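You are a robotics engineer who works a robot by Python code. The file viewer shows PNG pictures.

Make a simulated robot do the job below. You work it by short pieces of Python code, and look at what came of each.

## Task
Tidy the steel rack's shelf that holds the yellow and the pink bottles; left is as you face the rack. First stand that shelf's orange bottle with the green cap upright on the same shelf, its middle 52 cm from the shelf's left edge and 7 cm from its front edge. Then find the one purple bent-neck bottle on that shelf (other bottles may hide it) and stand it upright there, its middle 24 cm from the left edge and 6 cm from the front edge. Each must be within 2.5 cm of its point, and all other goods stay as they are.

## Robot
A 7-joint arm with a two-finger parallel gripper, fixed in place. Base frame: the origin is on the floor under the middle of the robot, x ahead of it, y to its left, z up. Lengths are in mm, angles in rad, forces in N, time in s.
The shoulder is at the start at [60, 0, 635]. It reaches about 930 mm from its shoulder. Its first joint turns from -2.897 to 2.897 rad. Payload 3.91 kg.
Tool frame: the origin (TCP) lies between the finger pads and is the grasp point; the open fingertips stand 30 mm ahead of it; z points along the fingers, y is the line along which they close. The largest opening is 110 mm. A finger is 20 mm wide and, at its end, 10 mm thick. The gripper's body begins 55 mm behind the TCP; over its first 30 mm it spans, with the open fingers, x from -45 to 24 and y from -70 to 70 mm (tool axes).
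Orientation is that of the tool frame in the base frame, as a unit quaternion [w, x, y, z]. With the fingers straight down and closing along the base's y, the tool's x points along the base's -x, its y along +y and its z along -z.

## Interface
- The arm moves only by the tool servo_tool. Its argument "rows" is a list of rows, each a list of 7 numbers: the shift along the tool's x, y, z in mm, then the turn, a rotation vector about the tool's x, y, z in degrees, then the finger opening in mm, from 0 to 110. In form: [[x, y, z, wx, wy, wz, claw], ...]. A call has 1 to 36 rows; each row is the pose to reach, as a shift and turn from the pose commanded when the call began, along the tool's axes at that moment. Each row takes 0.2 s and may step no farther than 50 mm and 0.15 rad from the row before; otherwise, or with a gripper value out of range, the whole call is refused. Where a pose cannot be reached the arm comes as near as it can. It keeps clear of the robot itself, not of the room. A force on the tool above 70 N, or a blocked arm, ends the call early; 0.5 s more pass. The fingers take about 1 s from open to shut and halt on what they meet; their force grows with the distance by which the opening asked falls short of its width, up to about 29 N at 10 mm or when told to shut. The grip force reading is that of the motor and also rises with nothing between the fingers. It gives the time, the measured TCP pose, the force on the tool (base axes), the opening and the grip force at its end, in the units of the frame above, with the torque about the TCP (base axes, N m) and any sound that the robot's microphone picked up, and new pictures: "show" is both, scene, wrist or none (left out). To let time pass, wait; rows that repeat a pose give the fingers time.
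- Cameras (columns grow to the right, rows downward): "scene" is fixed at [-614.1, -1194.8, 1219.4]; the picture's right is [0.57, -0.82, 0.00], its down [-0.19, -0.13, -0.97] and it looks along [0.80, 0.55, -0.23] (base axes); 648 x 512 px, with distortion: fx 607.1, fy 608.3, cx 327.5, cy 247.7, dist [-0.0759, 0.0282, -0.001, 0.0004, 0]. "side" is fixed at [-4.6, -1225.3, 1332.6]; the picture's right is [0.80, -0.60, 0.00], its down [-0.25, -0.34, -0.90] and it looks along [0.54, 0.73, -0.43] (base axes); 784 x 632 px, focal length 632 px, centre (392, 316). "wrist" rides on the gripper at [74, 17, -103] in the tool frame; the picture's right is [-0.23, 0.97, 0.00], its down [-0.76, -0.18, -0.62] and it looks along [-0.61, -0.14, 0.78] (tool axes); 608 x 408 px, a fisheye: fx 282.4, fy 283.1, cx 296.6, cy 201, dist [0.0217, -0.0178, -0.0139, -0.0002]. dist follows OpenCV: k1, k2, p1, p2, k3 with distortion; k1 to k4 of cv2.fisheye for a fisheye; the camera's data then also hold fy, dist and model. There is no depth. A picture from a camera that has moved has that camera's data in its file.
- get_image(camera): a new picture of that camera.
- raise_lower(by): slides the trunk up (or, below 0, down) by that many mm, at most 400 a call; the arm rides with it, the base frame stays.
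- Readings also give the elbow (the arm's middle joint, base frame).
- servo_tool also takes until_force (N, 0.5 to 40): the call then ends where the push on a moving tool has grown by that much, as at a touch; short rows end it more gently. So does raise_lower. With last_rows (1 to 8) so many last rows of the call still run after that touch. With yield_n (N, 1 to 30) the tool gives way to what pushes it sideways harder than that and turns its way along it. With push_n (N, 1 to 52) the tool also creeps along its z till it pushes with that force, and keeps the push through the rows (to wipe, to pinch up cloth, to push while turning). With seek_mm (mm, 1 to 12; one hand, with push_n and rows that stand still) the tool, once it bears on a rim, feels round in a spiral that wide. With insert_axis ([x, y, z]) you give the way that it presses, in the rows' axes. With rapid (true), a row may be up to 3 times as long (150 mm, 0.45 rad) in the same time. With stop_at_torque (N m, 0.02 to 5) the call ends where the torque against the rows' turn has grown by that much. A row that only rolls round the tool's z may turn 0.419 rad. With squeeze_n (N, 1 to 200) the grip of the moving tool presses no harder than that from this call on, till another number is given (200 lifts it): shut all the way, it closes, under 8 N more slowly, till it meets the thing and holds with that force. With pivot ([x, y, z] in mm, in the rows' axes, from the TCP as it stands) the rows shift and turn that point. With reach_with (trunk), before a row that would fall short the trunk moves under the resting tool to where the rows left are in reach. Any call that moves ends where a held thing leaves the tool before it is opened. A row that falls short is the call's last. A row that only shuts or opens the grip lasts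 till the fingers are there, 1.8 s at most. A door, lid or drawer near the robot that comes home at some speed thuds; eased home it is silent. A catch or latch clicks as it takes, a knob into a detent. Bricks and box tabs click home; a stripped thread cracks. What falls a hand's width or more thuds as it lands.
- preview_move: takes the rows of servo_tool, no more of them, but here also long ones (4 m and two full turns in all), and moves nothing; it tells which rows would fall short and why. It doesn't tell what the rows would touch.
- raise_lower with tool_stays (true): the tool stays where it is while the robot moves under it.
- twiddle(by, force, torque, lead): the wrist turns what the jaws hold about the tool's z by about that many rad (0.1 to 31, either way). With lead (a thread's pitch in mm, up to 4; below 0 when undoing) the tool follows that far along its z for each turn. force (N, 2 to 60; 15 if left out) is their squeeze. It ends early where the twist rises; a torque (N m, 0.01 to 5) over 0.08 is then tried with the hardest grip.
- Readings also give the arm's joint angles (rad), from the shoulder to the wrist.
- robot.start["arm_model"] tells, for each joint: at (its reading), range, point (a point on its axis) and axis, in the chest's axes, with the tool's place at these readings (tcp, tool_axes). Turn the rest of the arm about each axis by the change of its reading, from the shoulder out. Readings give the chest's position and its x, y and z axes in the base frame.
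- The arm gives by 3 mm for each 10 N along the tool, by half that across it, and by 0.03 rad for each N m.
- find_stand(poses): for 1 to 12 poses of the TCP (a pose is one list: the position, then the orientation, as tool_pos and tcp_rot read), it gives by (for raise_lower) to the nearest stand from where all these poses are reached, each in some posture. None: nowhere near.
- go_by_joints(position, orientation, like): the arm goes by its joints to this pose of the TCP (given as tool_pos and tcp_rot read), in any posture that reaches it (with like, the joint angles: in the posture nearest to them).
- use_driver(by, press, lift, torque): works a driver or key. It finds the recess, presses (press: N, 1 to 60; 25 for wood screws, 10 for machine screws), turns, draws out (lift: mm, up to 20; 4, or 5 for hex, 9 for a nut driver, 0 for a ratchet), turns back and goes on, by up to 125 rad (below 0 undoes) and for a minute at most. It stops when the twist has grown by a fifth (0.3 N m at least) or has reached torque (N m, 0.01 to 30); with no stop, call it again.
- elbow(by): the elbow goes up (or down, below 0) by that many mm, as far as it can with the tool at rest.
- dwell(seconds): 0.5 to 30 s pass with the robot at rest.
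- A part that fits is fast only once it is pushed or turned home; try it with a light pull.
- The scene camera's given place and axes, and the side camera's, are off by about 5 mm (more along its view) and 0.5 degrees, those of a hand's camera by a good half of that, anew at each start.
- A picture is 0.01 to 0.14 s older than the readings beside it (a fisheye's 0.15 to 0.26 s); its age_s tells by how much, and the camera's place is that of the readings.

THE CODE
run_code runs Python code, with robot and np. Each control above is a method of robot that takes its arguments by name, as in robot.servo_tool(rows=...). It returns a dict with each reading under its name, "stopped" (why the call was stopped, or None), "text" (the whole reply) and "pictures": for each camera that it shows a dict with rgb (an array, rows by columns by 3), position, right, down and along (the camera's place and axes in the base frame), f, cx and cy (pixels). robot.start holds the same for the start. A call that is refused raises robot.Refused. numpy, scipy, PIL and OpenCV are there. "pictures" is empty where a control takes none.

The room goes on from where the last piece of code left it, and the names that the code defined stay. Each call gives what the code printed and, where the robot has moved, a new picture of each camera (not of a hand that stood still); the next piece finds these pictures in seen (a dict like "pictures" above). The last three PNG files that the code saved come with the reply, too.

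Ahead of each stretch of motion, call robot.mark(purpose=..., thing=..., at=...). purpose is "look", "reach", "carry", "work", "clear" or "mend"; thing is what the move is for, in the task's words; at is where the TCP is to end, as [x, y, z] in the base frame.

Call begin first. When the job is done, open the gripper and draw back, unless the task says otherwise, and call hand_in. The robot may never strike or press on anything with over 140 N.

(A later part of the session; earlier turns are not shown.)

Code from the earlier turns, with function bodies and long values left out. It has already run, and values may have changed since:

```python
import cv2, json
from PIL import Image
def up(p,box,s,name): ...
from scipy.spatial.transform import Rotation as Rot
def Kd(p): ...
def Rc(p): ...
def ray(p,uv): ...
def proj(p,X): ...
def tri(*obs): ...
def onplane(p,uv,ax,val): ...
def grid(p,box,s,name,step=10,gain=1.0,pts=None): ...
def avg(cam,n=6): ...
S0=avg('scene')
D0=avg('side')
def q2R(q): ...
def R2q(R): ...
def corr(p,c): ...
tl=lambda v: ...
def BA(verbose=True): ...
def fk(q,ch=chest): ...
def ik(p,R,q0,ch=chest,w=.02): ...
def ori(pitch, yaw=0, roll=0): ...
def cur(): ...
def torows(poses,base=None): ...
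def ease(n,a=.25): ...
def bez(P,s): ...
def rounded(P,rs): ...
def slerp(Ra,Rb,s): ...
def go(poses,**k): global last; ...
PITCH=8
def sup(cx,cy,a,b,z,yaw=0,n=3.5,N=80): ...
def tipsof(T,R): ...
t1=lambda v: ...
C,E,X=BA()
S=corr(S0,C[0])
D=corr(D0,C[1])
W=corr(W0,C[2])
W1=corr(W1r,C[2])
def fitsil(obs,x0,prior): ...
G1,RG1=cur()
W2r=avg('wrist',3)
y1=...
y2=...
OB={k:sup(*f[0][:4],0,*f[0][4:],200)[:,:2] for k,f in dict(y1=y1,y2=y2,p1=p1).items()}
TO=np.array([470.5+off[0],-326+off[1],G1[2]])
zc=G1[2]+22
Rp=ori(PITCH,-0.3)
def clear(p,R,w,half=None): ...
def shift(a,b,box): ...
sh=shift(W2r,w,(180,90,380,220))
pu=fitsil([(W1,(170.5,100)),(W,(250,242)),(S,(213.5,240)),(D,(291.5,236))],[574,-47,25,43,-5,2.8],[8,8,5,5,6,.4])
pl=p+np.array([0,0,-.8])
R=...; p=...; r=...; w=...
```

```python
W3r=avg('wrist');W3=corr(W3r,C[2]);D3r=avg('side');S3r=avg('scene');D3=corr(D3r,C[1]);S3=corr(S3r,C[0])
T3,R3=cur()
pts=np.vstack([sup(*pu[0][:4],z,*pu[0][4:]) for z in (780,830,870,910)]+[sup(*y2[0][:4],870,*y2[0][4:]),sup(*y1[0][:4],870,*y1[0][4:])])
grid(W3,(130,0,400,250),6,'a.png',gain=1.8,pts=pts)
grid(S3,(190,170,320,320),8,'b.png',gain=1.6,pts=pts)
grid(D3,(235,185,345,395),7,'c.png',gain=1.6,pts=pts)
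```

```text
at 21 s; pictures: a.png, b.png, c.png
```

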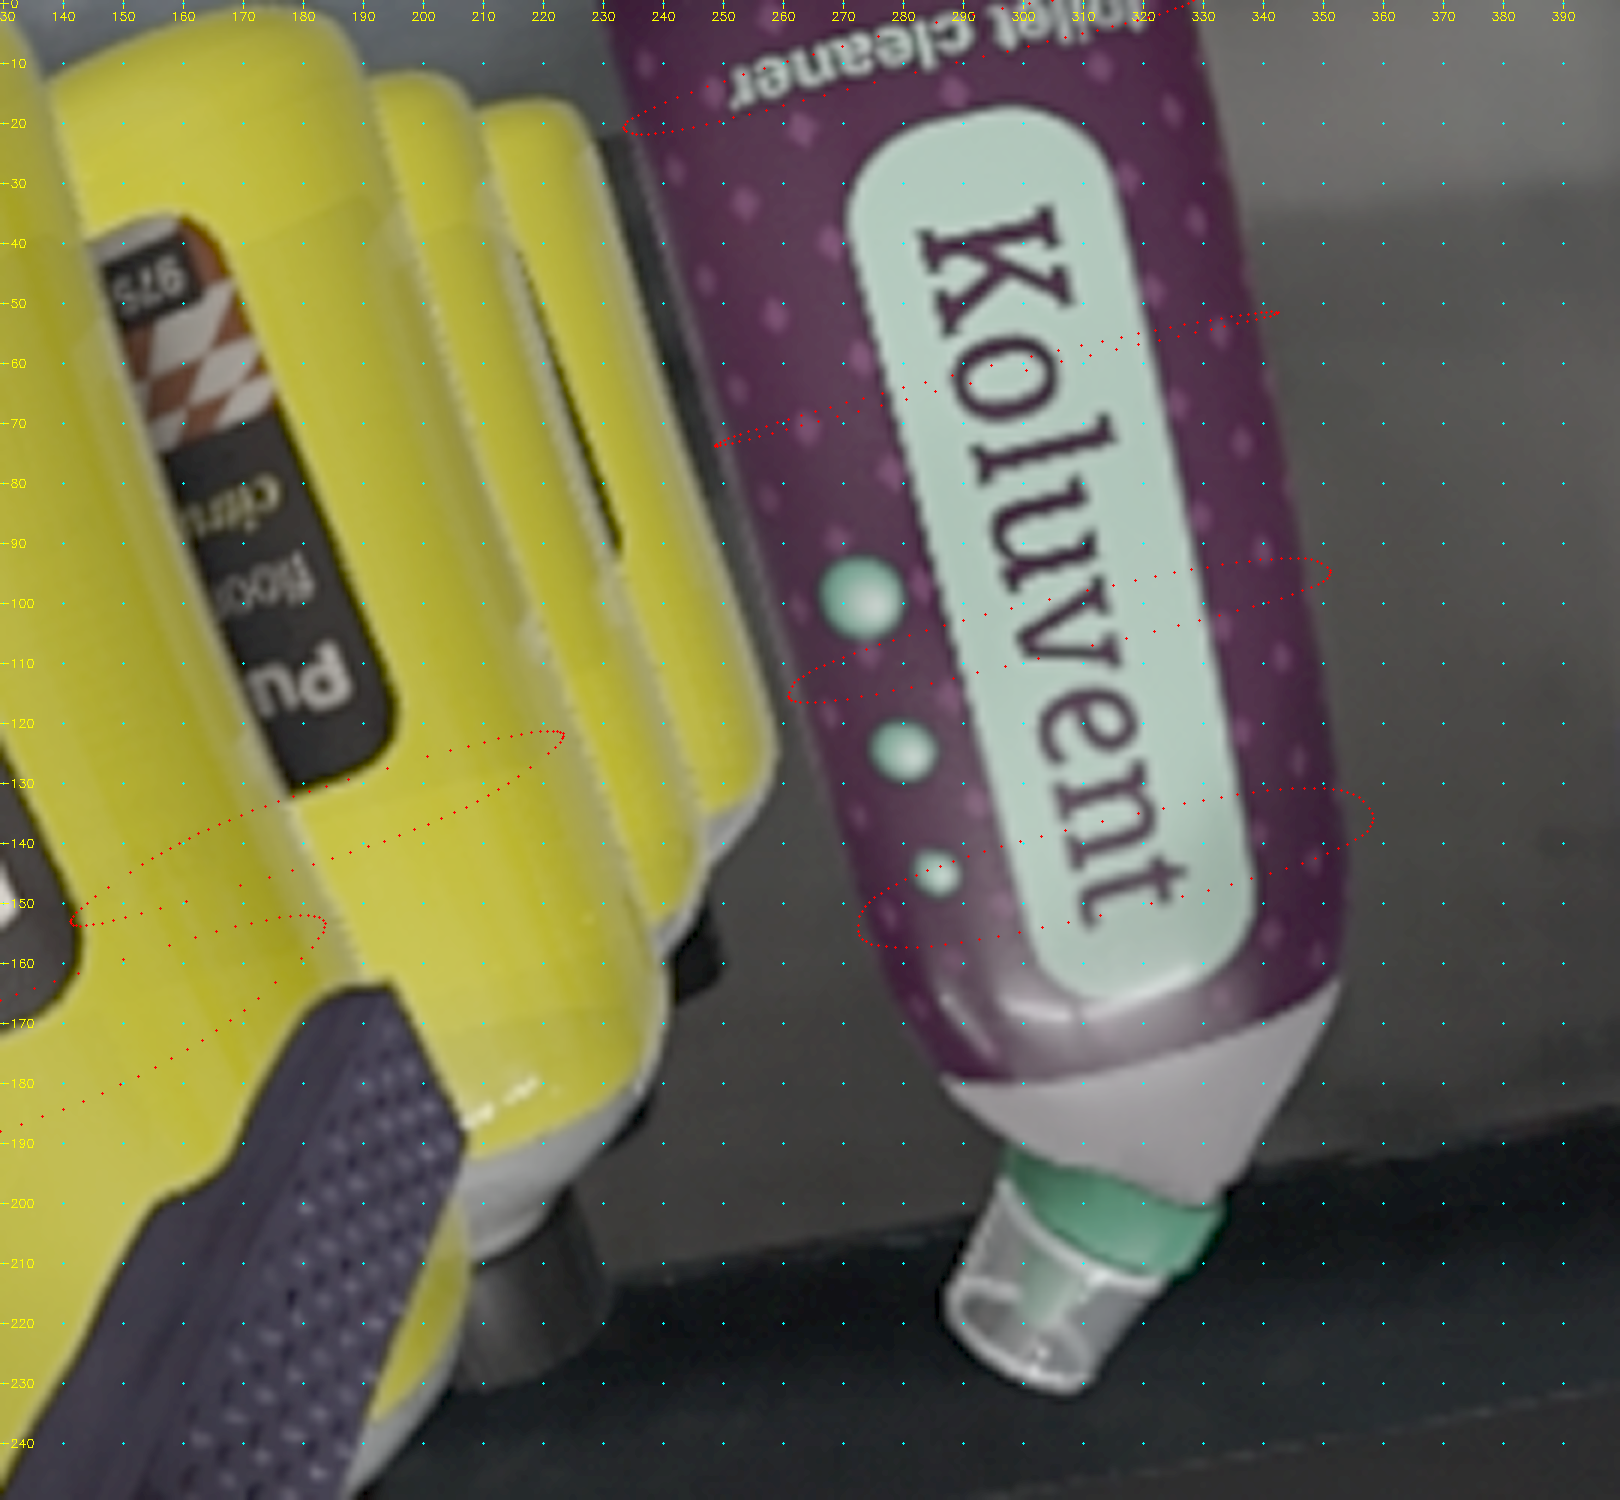

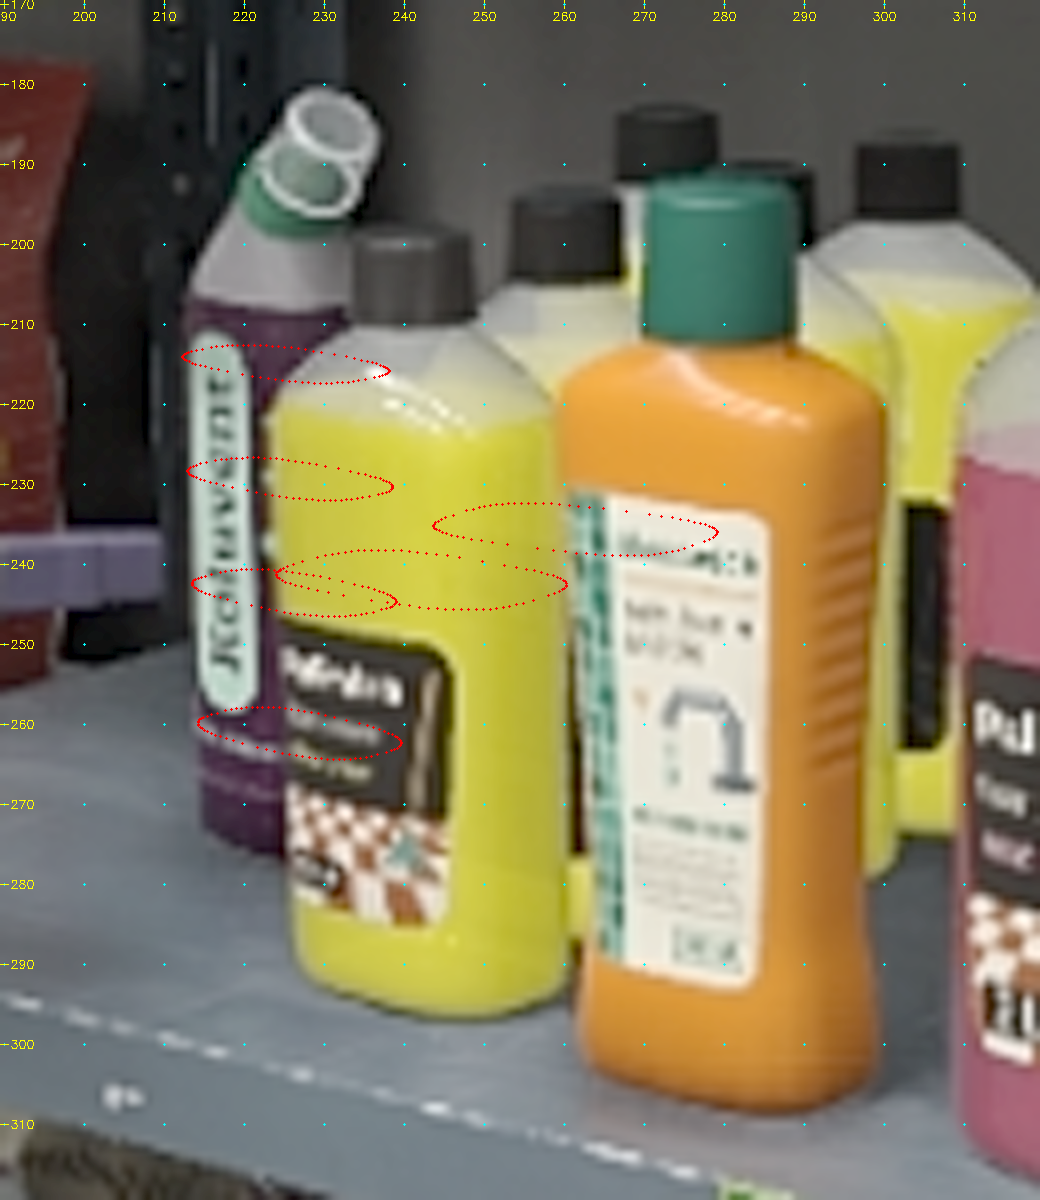

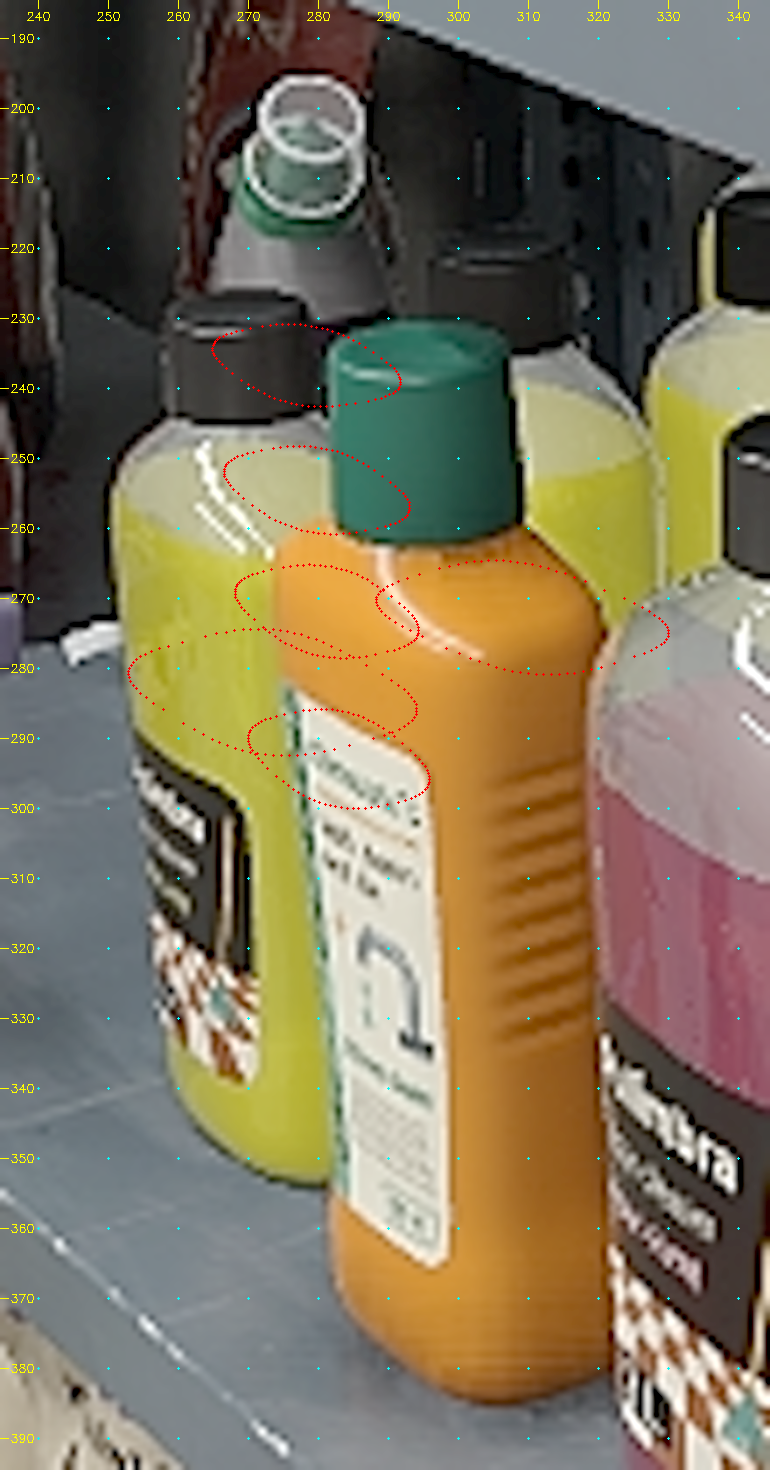

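```python
print('orange cap',tri((S3,(279.3,193)),(D3,(294.3,234.3))))
for n,a,b in [('b1',(181,108.3),(273,99)),('b2',(189.5,131),(280,124.5)),('b3',(196.3,149.3),(285.7,145)),('tip',(224.5,220.5),(299.5,222))]:
    print(n,tri((W1,a),(W3,b)))
print('tip',tri((S,(231,185)),(D,(279,201)),(W3,(299.5,222))),'ring',tri((S,(228,191.5)),(D,(278,208)),(W3,(310,204.5))))
pu=fitsil([(W1,(170.5,100)),(W,(250,242)),(S,(213.3,236)),(D,(291.5,236)),(W3,(261,114)),(W3,(347.3,95))],[576,-52,24,41,-6,2.6],[8,8,5,5,6,.4]);print(pu)
y2=fitsil([(S,(278.8,230)),(D,(286.5,248)),(D,(329.5,258)),(W,(231.5,248)),(W1,(150,121)),(W3,(226,121))],[573.4,-182.1,*y1[0][2:4],0,3.1],[3,3,1,1,8,.3]);print(y2)
y1b=fitsil([(S,(223.5,230)),(S,(260.2,240)),(D,(251.3,265)),(D,(293.5,277)),(W,(200.5,238)),(W3,(186,152))],[490.7,-189.8,31,48,0,3.1],[3,3,10,10,8,.3]);print(y1b)
for k,ff in dict(y1=y1b,y2=y2).items(): OB[k]=sup(*ff[0][:4],0,*ff[0][4:],200)[:,:2]; print(k,OB[k].max(0))
for yaw in (0,-3,-6): print(yaw,[clear(np.array([pu[0][0],pu[0][1],868]),ori(PITCH,yaw),w) for w in (110,100,96)])
```

```text
orange cap (array([ 470.959, -327.16 , 1007.417]), [0.1, 0.1])
b1 (array([547.571, -73.666, 854.575]), [0.2, 0.2])
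b2 (array([548.511, -73.895, 877.359]), [0.2, 0.2])
b3 (array([547.799, -73.686, 896.035]), [0.2, 0.2])
tip (array([567.201, -85.165, 990.356]), [0.0, 0.0])
tip (array([570.216, -84.948, 994.664]), [1.1, 1.0, 2.2]) ring (array([573.91 , -69.653, 976.121]), [0.7, 0.8, 1.4])
(array([576.183, -52.817,  23.808,  40.066,  -4.998,   2.585]), array([ 1.118, -1.364, -0.108,  0.014,  0.047,  0.037]))
(array([ 574.792, -180.632,   29.217,   47.705,    9.308,    2.926]), array([ 0.118,  0.502, -0.275,  1.551,  0.843, -2.009]))
(array([ 491.711, -188.22 ,   26.842,   49.484,    4.139,    3.059]), array([ 0.748,  0.404, -0.284, -0.284,  1.143, -0.915]))
y1 [ 519.379 -138.595]
y2 [ 606.129 -132.619]
0 [{'y1': 14, 'y2': 12, 'p1': 289, 'or': 154}, {'y1': 14, 'y2': 17, 'p1': 289, 'or': 154}, {'y1': 14, 'y2': 19, 'p1': 289, 'or': 154}]
-3 [{'y1': 19, 'y2': 12, 'p1': 294, 'or': 159}, {'y1': 19, 'y2': 17, 'p1': 294, 'or': 159}, {'y1': 19, 'y2': 19, 'p1': 294, 'or': 159}]
-6 [{'y1': 22, 'y2': 13, 'p1': 297, 'or': 163}, {'y1': 22, 'y2': 18, 'p1': 297, 'or': 163}, {'y1': 22, 'y2': 19, 'p1': 297, 'or': 163}]
at 21 s; pictures: none, as the robot has not moved
```

```python
p,R=cur(); Rg2=ori(PITCH,-7); G=np.array([575,-52.7,868])
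robot.mark(purpose="reach",thing="purple bent-neck bottle",at=[575,-52.7,868])
# the commanded pose lies about 1 mm right of and above the measured one
base=(p+np.array([0,-1,1.]),R)
ps=[(bez([base[0],(480,-44,872),(520,-46,869),G],s),slerp(R,Rg2,s*1.8),103) for s in ease(9,.4)]
for a,b,w in ps: print(a.round(0),clear(a,b,w))
last=robot.servo_tool(rows=torows(ps,base)); print(last['text'])
p,R=cur()
if last['stopped'] is None and np.linalg.norm(last['wrist_force'])<3 and np.linalg.norm(p-G)<4:
    r=go([(p,R,0)])
```

```text
[431. -50. 876.] {'y1': 34, 'y2': 95, 'p1': 303, 'or': 166}
[446. -48. 875.] {'y1': 30, 'y2': 82, 'p1': 303, 'or': 167}
[466. -47. 873.] {'y1': 28, 'y2': 66, 'p1': 303, 'or': 167}
[489. -46. 872.] {'y1': 29, 'y2': 48, 'p1': 304, 'or': 168}
[511. -47. 870.] {'y1': 28, 'y2': 33, 'p1': 304, 'or': 168}
[534. -48. 869.] {'y1': 28, 'y2': 22, 'p1': 301, 'or': 165}
[555. -50. 868.] {'y1': 23, 'y2': 18, 'p1': 299, 'or': 164}
[570. -52. 868.] {'y1': 23, 'y2': 18, 'p1': 298, 'or': 164}
[575. -53. 868.] {'y1': 23, 'y2': 17, 'p1': 298, 'or': 164}
time: 23.5
tool_pos: [576.1, -53.5, 867.9]
tcp_rot: [0.655, 0.046, 0.753, -0.042]
wrist_force: [-0.3, 0.1, 0.2]
moment: [0.01, 0.02, 0.04]
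width: 102.7
grasp_force: 0.1
joint angles: [0.288, -0.141, 0.178, 2.154, 0.024, -0.305, 0.002]
elbow: [47.1, 13.3, 1012.7]
joints allow a turn about the tool's z of: [5.061, -5.061]
trunk travel left (down, up): [-190.0, 0.0]
chest position: [0.6, 0.8, 635.4]
chest axes: [[1.0, 0.0, -0.0008], [0.0, 1.0, -0.001], [0.0008, 0.001, 1.0]]
time: 24.6
tool_pos: [576.6, -53.2, 868.2]
tcp_rot: [0.653, 0.046, 0.755, -0.043]
wrist_force: [-1.0, 0.5, -0.6]
mean force: [-0.32, 0.46, 0.01]
moment: [-0.01, -0.02, 0.02]
width: 77.0
grasp_force: 29.5
joint angles: [0.288, -0.14, 0.178, 2.15, 0.024, -0.298, 0.0]
elbow: [47.1, 13.3, 1012.7]
joints allow a turn about the tool's z of: [5.061, -5.061]
trunk travel left (down, up): [-190.0, 0.0]
chest position: [0.7, 0.9, 635.4]
chest axes: [[1.0, 0.0, -0.0009], [0.0, 1.0, -0.0011], [0.0009, 0.0011, 1.0]]
at 25 s; pictures: scene, wrist, side
```

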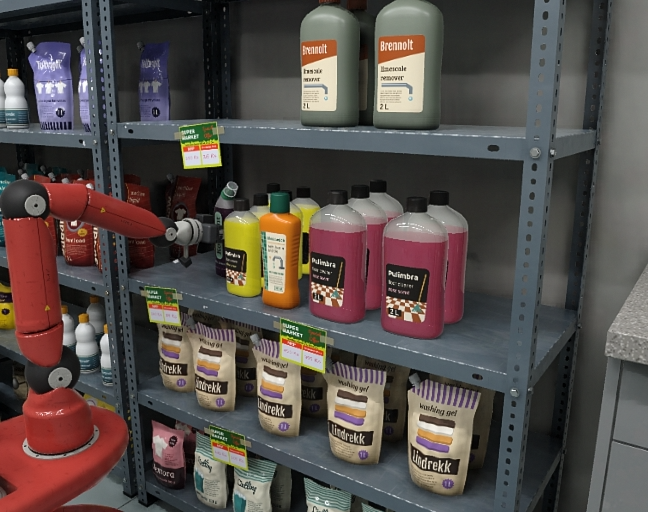

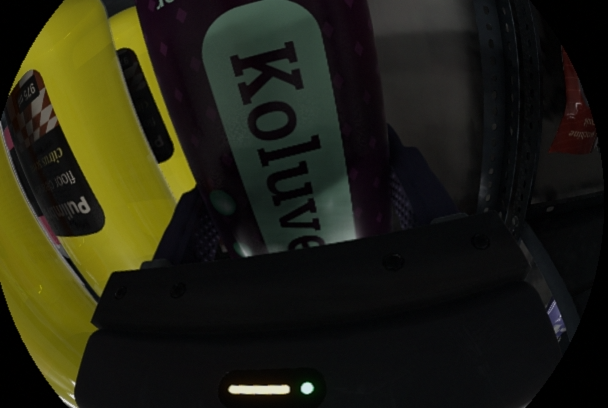

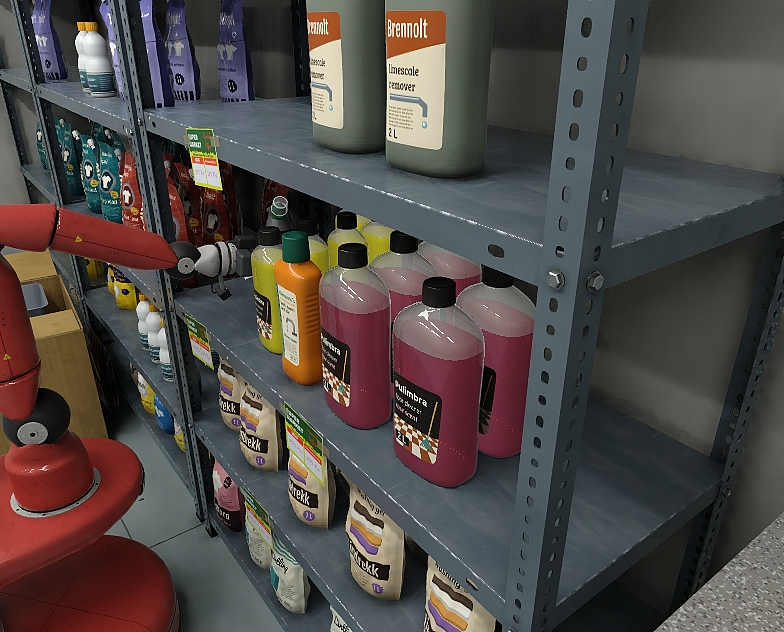

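```python
G2,RG2=cur(); W4r=avg('wrist',2)
TP=np.array([462,-46,G2[2]])
robot.mark(purpose="carry",thing="purple bent-neck bottle",at=[float(v) for v in TP])
Rp2=Rot.from_euler('z',7,degrees=True).as_matrix()@RG2
f,L=rounded([G2,(G2[0]-3,G2[1]+1,G2[2]+16),(TP[0]+4,TP[1],G2[2]+16),(TP[0],TP[1],G2[2]+6)],[10,7])
ps=[(f(s),slerp(RG2,Rp2,(s-.15)/.7),0) for s in ease(10,.45)]
for a,b,w in ps: print(a.round(0),clear(a,b,80,(26,41)))
r=go(ps)
w=robot.get_image(camera='wrist')['pictures']['wrist']; sh=shift(W4r,w,(220,40,350,220)); print('label shift',sh)
if r['stopped'] is None and r['wrist_force'][2]<-3 and abs(sh[0])<8 and abs(sh[1])<8:
    p,R=cur()
    r=go([(p+np.array([0,0,-d]),R,0) for d in (2.5,4.5,6,7.3,8.6,10)],until_force=6)
```

```text
[576. -53. 872.] {'y1': 23, 'y2': 27, 'p1': 298, 'or': 164}
[573. -52. 880.] {'y1': 24, 'y2': 28, 'p1': 299, 'or': 165}
[559. -51. 884.] {'y1': 22, 'y2': 29, 'p1': 298, 'or': 163}
[541. -50. 884.] {'y1': 22, 'y2': 31, 'p1': 297, 'or': 162}
[522. -49. 884.] {'y1': 27, 'y2': 36, 'p1': 297, 'or': 161}
[502. -48. 884.] {'y1': 37, 'y2': 45, 'p1': 298, 'or': 162}
[484. -47. 884.] {'y1': 39, 'y2': 57, 'p1': 300, 'or': 164}
[470. -46. 884.] {'y1': 42, 'y2': 67, 'p1': 302, 'or': 167}
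[463. -46. 877.] {'y1': 42, 'y2': 73, 'p1': 304, 'or': 169}
[462. -46. 874.] {'y1': 42, 'y2': 73, 'p1': 304, 'or': 169}
time: 27.2
tool_pos: [459.9, -47.4, 873.2]
tcp_rot: [0.655, -0.001, 0.755, 0.0]
wrist_force: [0.2, 0.1, -7.6]
moment: [0.0, 0.0, 0.03]
width: 77.0
grasp_force: 28.8
joint angles: [-0.079, -0.482, -0.209, 2.393, -0.449, -0.216, 0.328]
elbow: [-78.3, -19.4, 983.1]
joints allow a turn about the tool's z of: [5.061, -1.745]
trunk travel left (down, up): [-190.0, 0.0]
chest position: [0.4, 0.7, 635.8]
chest axes: [[1.0, 0.0, -0.0006], [0.0, 1.0, -0.0007], [0.0006, 0.0007, 1.0]]
label shift (0, 0, 0.9231911301612854)
time: 28.8
tool_pos: [460.0, -46.1, 867.8]
tcp_rot: [0.656, -0.001, 0.755, -0.002]
wrist_force: [0.3, -0.1, -7.3]
moment: [-0.06, -0.01, 0.01]
width: 77.0
grasp_force: 29.1
joint angles: [-0.07, -0.478, -0.208, 2.405, -0.445, -0.234, 0.321]
elbow: [-79.9, -16.3, 986.1]
joints allow a turn about the tool's z of: [5.061, -1.745]
trunk travel left (down, up): [-190.0, 0.0]
chest position: [0.3, 0.7, 635.7]
chest axes: [[1.0, 0.0, -0.0004], [0.0, 1.0, -0.0008], [0.0004, 0.0008, 1.0]]
stopped in row 6: the force on the tool changed by as much as was asked; the commanded pose now lies on the row's line, as far along as the tool got
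at 29 s; pictures: scene, wrist, side
```

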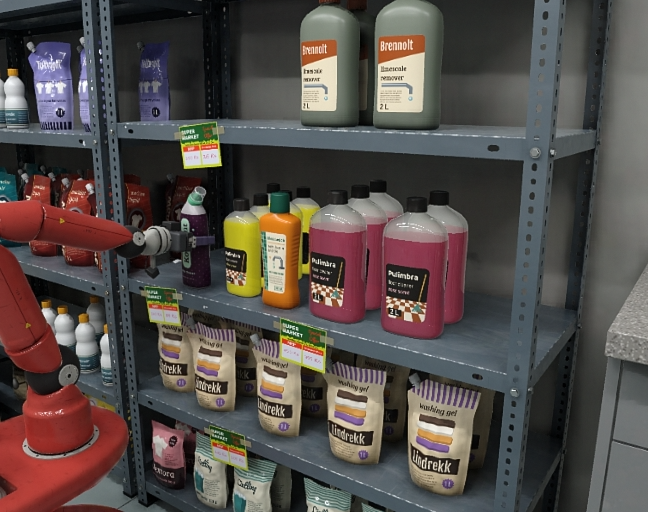

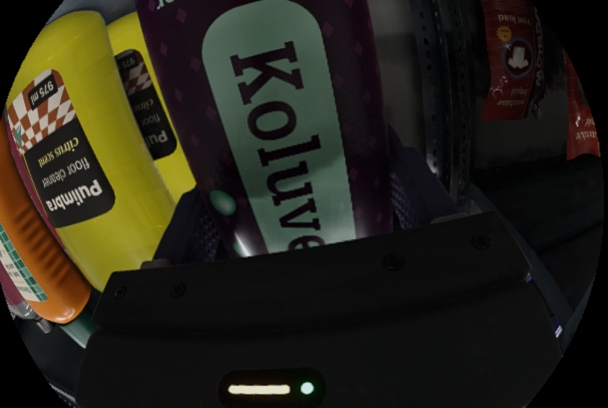

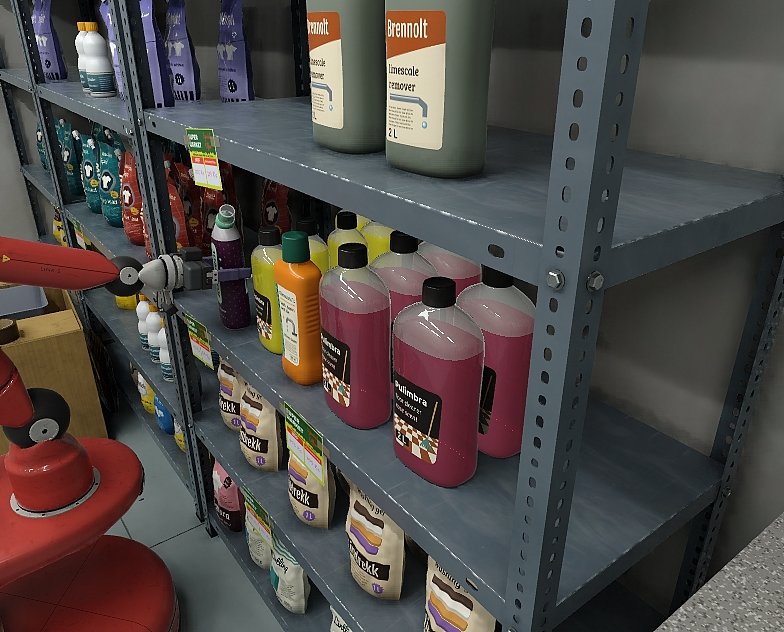

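```python
p,R=cur(); END=np.array([330,p[1],925])
back=lambda p,R:[(bez([p,(400,p[1],p[2]+6),(365,p[1],p[2]+20),END],s),R,110) for s in ease(8,.4)]
pv=robot.preview_move(rows=torows(back(p,R)))['text'];print(pv)
robot.mark(purpose="clear",thing="purple bent-neck bottle",at=[float(v) for v in END])
pl=p+np.array([0,0,-1.1])
r=go([(pl,R,0),(pl,R,110)])
if r['width']>105 and 'every row' in pv:
    r=go(back(*cur()))
```

```text
every row is in reach
time: 30.5
tool_pos: [461.6, -45.8, 866.8]
tcp_rot: [0.655, -0.003, 0.756, 0.0]
wrist_force: [-0.1, -0.4, 0.6]
moment: [0.03, 0.0, 0.01]
width: 109.9
grasp_force: 0.0
joint angles: [-0.063, -0.471, -0.199, 2.407, -0.438, -0.243, 0.319]
elbow: [-76.2, -16.9, 988.4]
joints allow a turn about the tool's z of: [5.061, -1.745]
trunk travel left (down, up): [-190.0, 0.0]
chest position: [-0.1, 0.6, 634.1]
chest axes: [[1.0, 0.0, 0.0001], [0.0, 1.0, -0.0009], [-0.0001, 0.0009, 1.0]]
time: 33.1
tool_pos: [328.7, -45.3, 923.9]
tcp_rot: [0.656, -0.002, 0.755, -0.001]
wrist_force: [1.3, -0.5, 0.1]
moment: [-0.02, 0.03, 0.0]
width: 109.9
grasp_force: 0.1
joint angles: [-0.208, -0.942, -0.202, 2.414, -0.464, 0.241, 0.298]
elbow: [-210.9, -63.0, 886.2]
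joints allow a turn about the tool's z of: [4.014, -4.014]
trunk travel left (down, up): [-190.0, 0.0]
chest position: [-0.9, 0.2, 635.8]
chest axes: [[1.0, 0.0, 0.0013], [0.0, 1.0, -0.0006], [-0.0013, 0.0006, 1.0]]
at 33 s; pictures: scene, wrist, side
```

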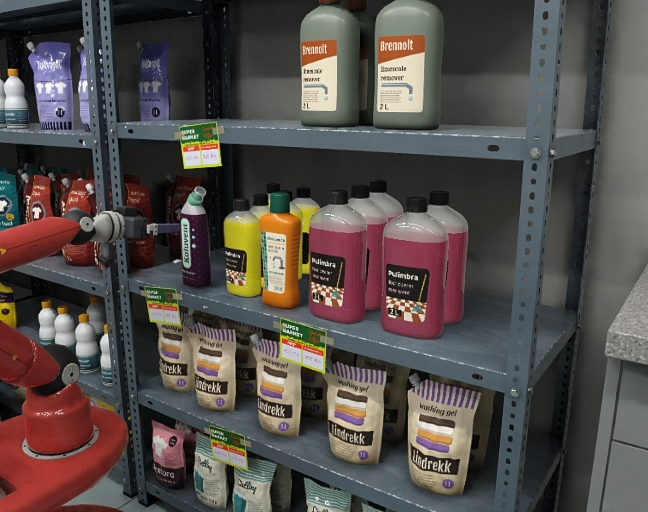

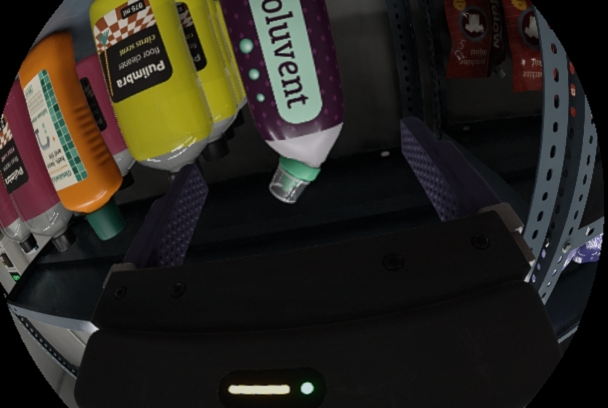

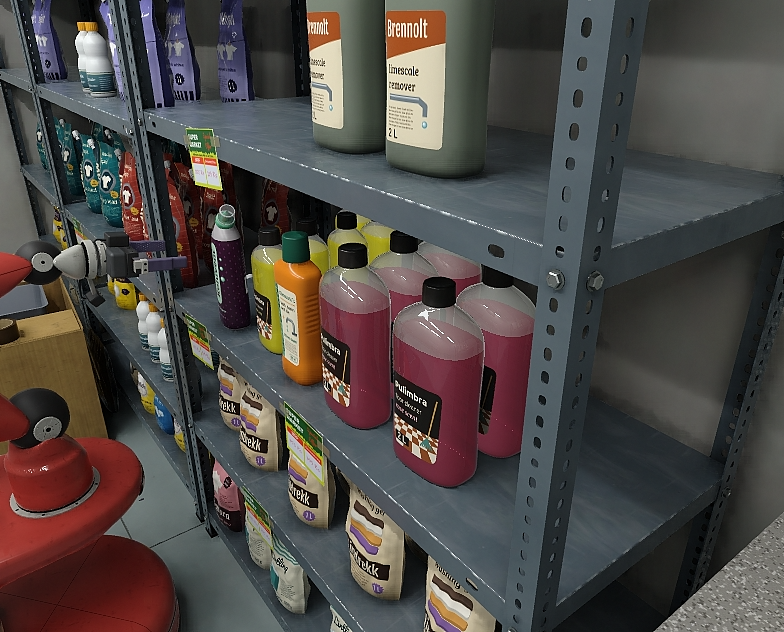

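```python
S5=corr(avg('scene'),C[0]);D5=corr(avg('side'),C[1])
le=[onplane(p,uv,2,E[2])[1] for p,uv in [(W,(421,188)),(W,(420,205)),(D,(175,292.5)),(D,(200,286)),(D,(210,283.7)),(S,(155,265.5)),(S,(165,262.7))]]
yl=np.mean(le);xf=E[0];print(np.round(le,1),yl,xf)
edge=np.vstack([[(xf,y,E[2]) for y in np.arange(yl,-600,-10)],[(x,yl,E[2]) for x in np.arange(xf,830,10)]])
pts=np.vstack([edge,sup(xf+70,yl-520,29,45,743,0,3.2),sup(xf+60,yl-240,25,40,743,0,2.6),sup(xf+60,yl-240,25,39,900,0,2.6),sup(xf+70,yl-520,21,21,1005,0,2)])
grid(S5,(115,170,330,330),6,'a.png',gain=1.4,pts=pts);grid(D5,(160,190,350,400),6,'b.png',gain=1.4,pts=pts)
d=[np.clip(np.abs(a['rgb'].astype(float)-b['rgb']*(np.median(a['rgb'])/np.median(b['rgb'])))*3,0,255).astype(np.uint8) for a,b in((S5,S0),(D5,D0))]
Image.fromarray(np.hstack([np.pad(d[0],((0,120),(0,0),(0,0))),d[1]])).save('c.png')
```

```text
[191.5 191.3 193.4 196.1 195.4 196.5 196.6] 194.4005992207867 401.50081734289176
at 33 s; pictures: a.png, b.png, c.png
```

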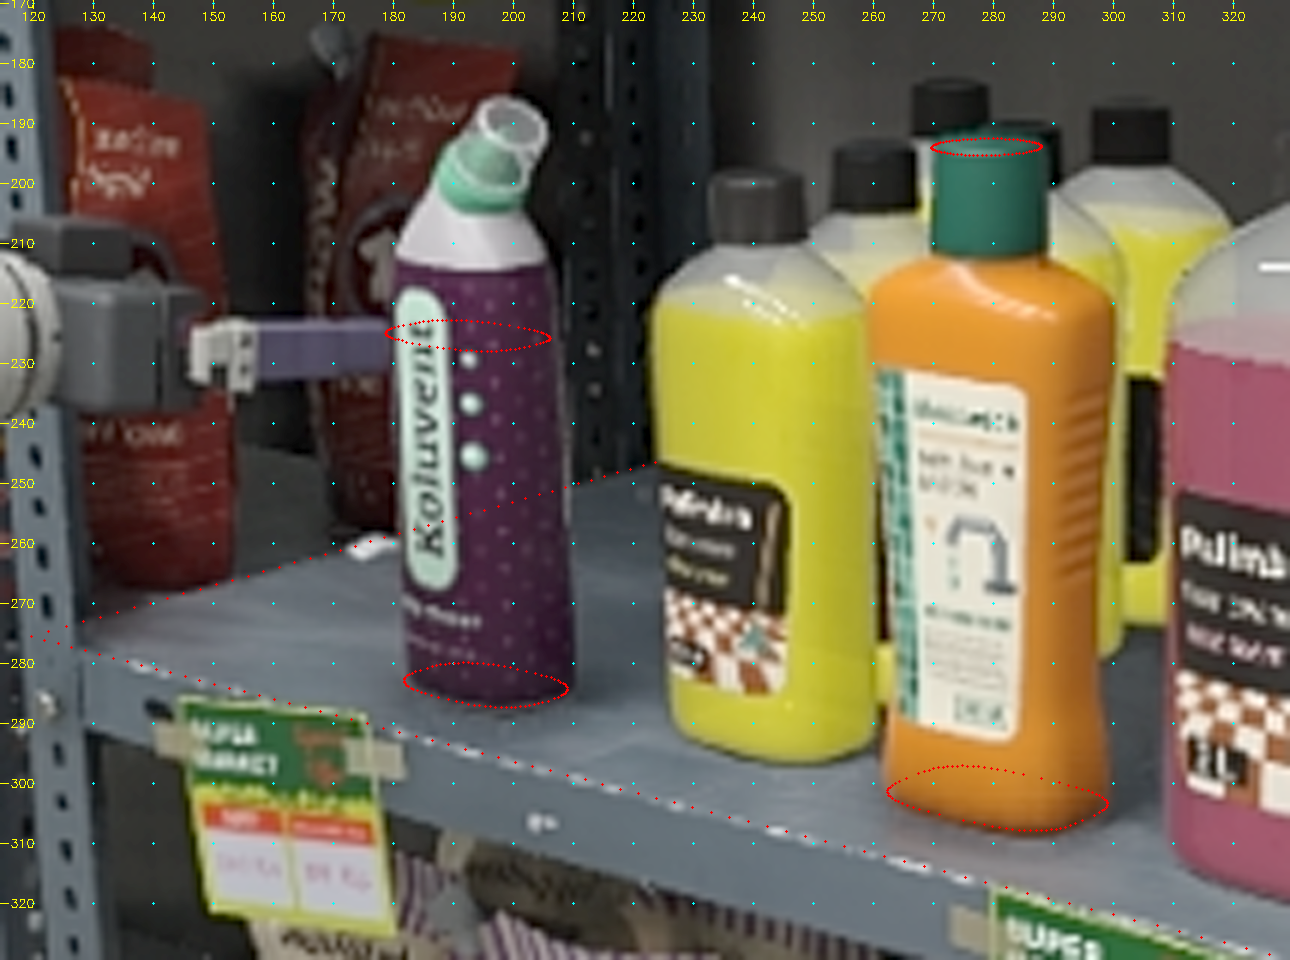

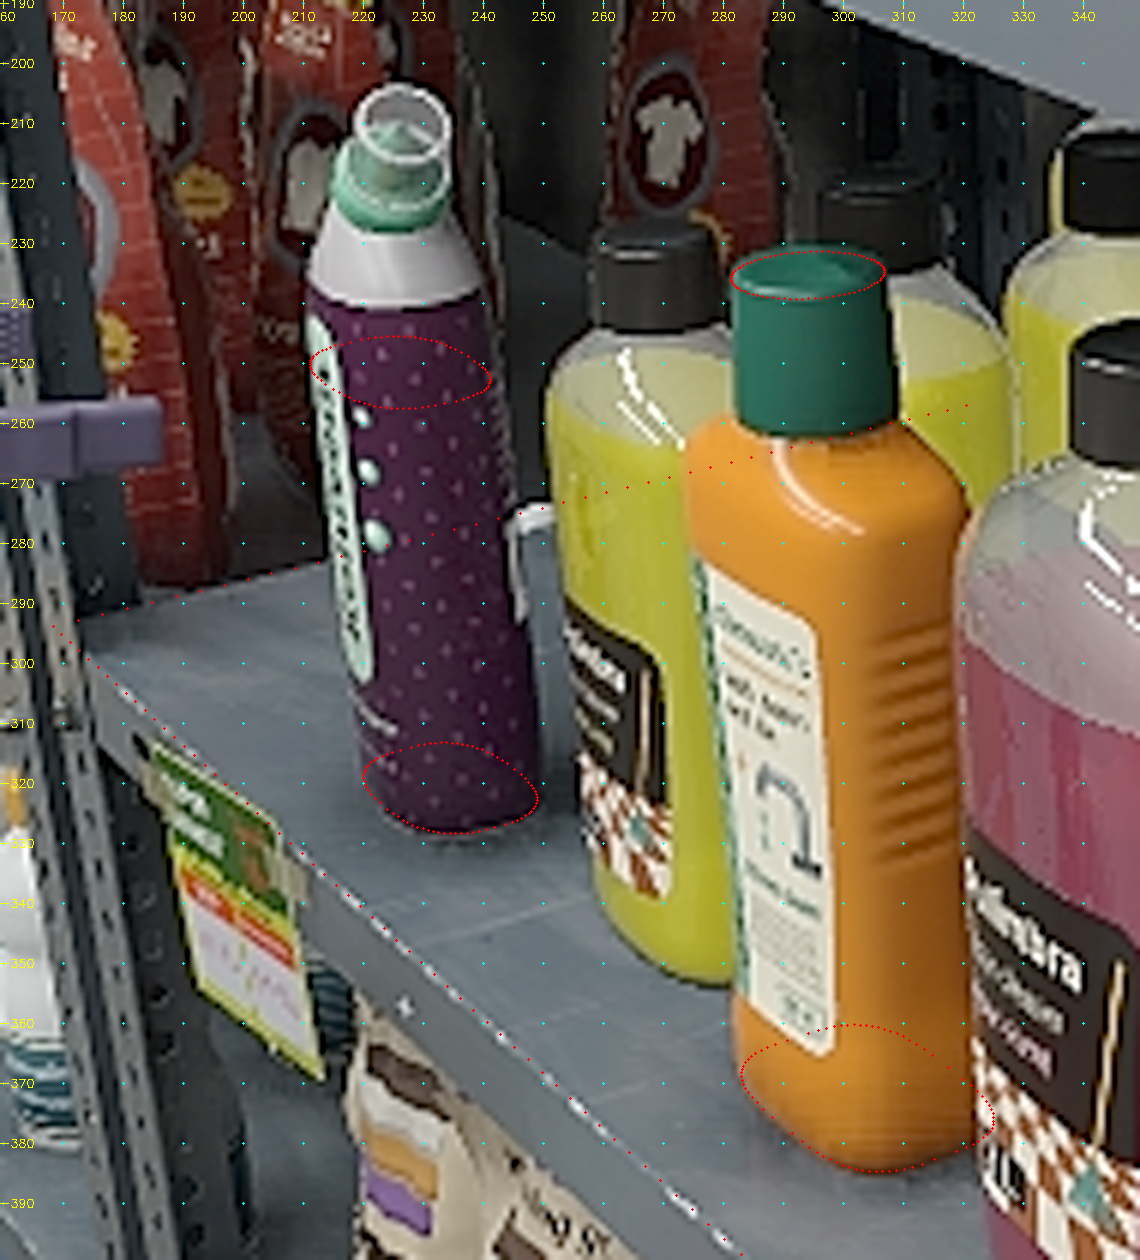

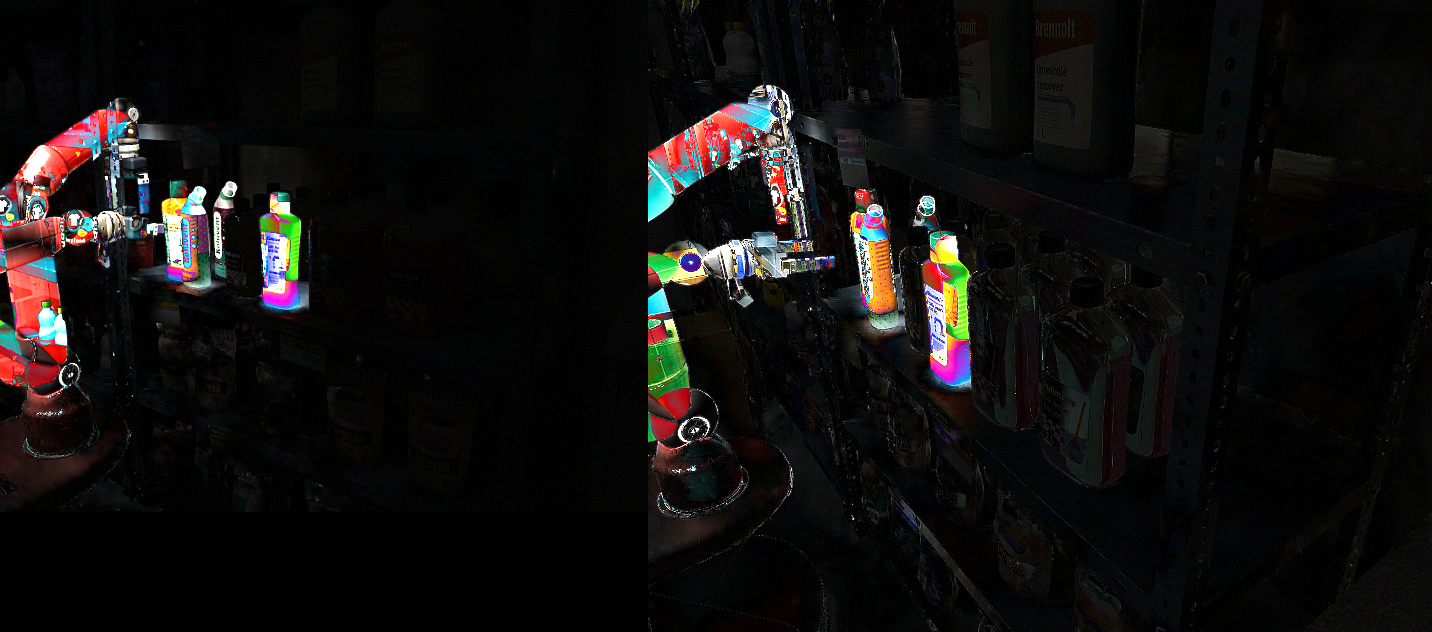

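Request:
hand_in()

```text
Handed in.
```

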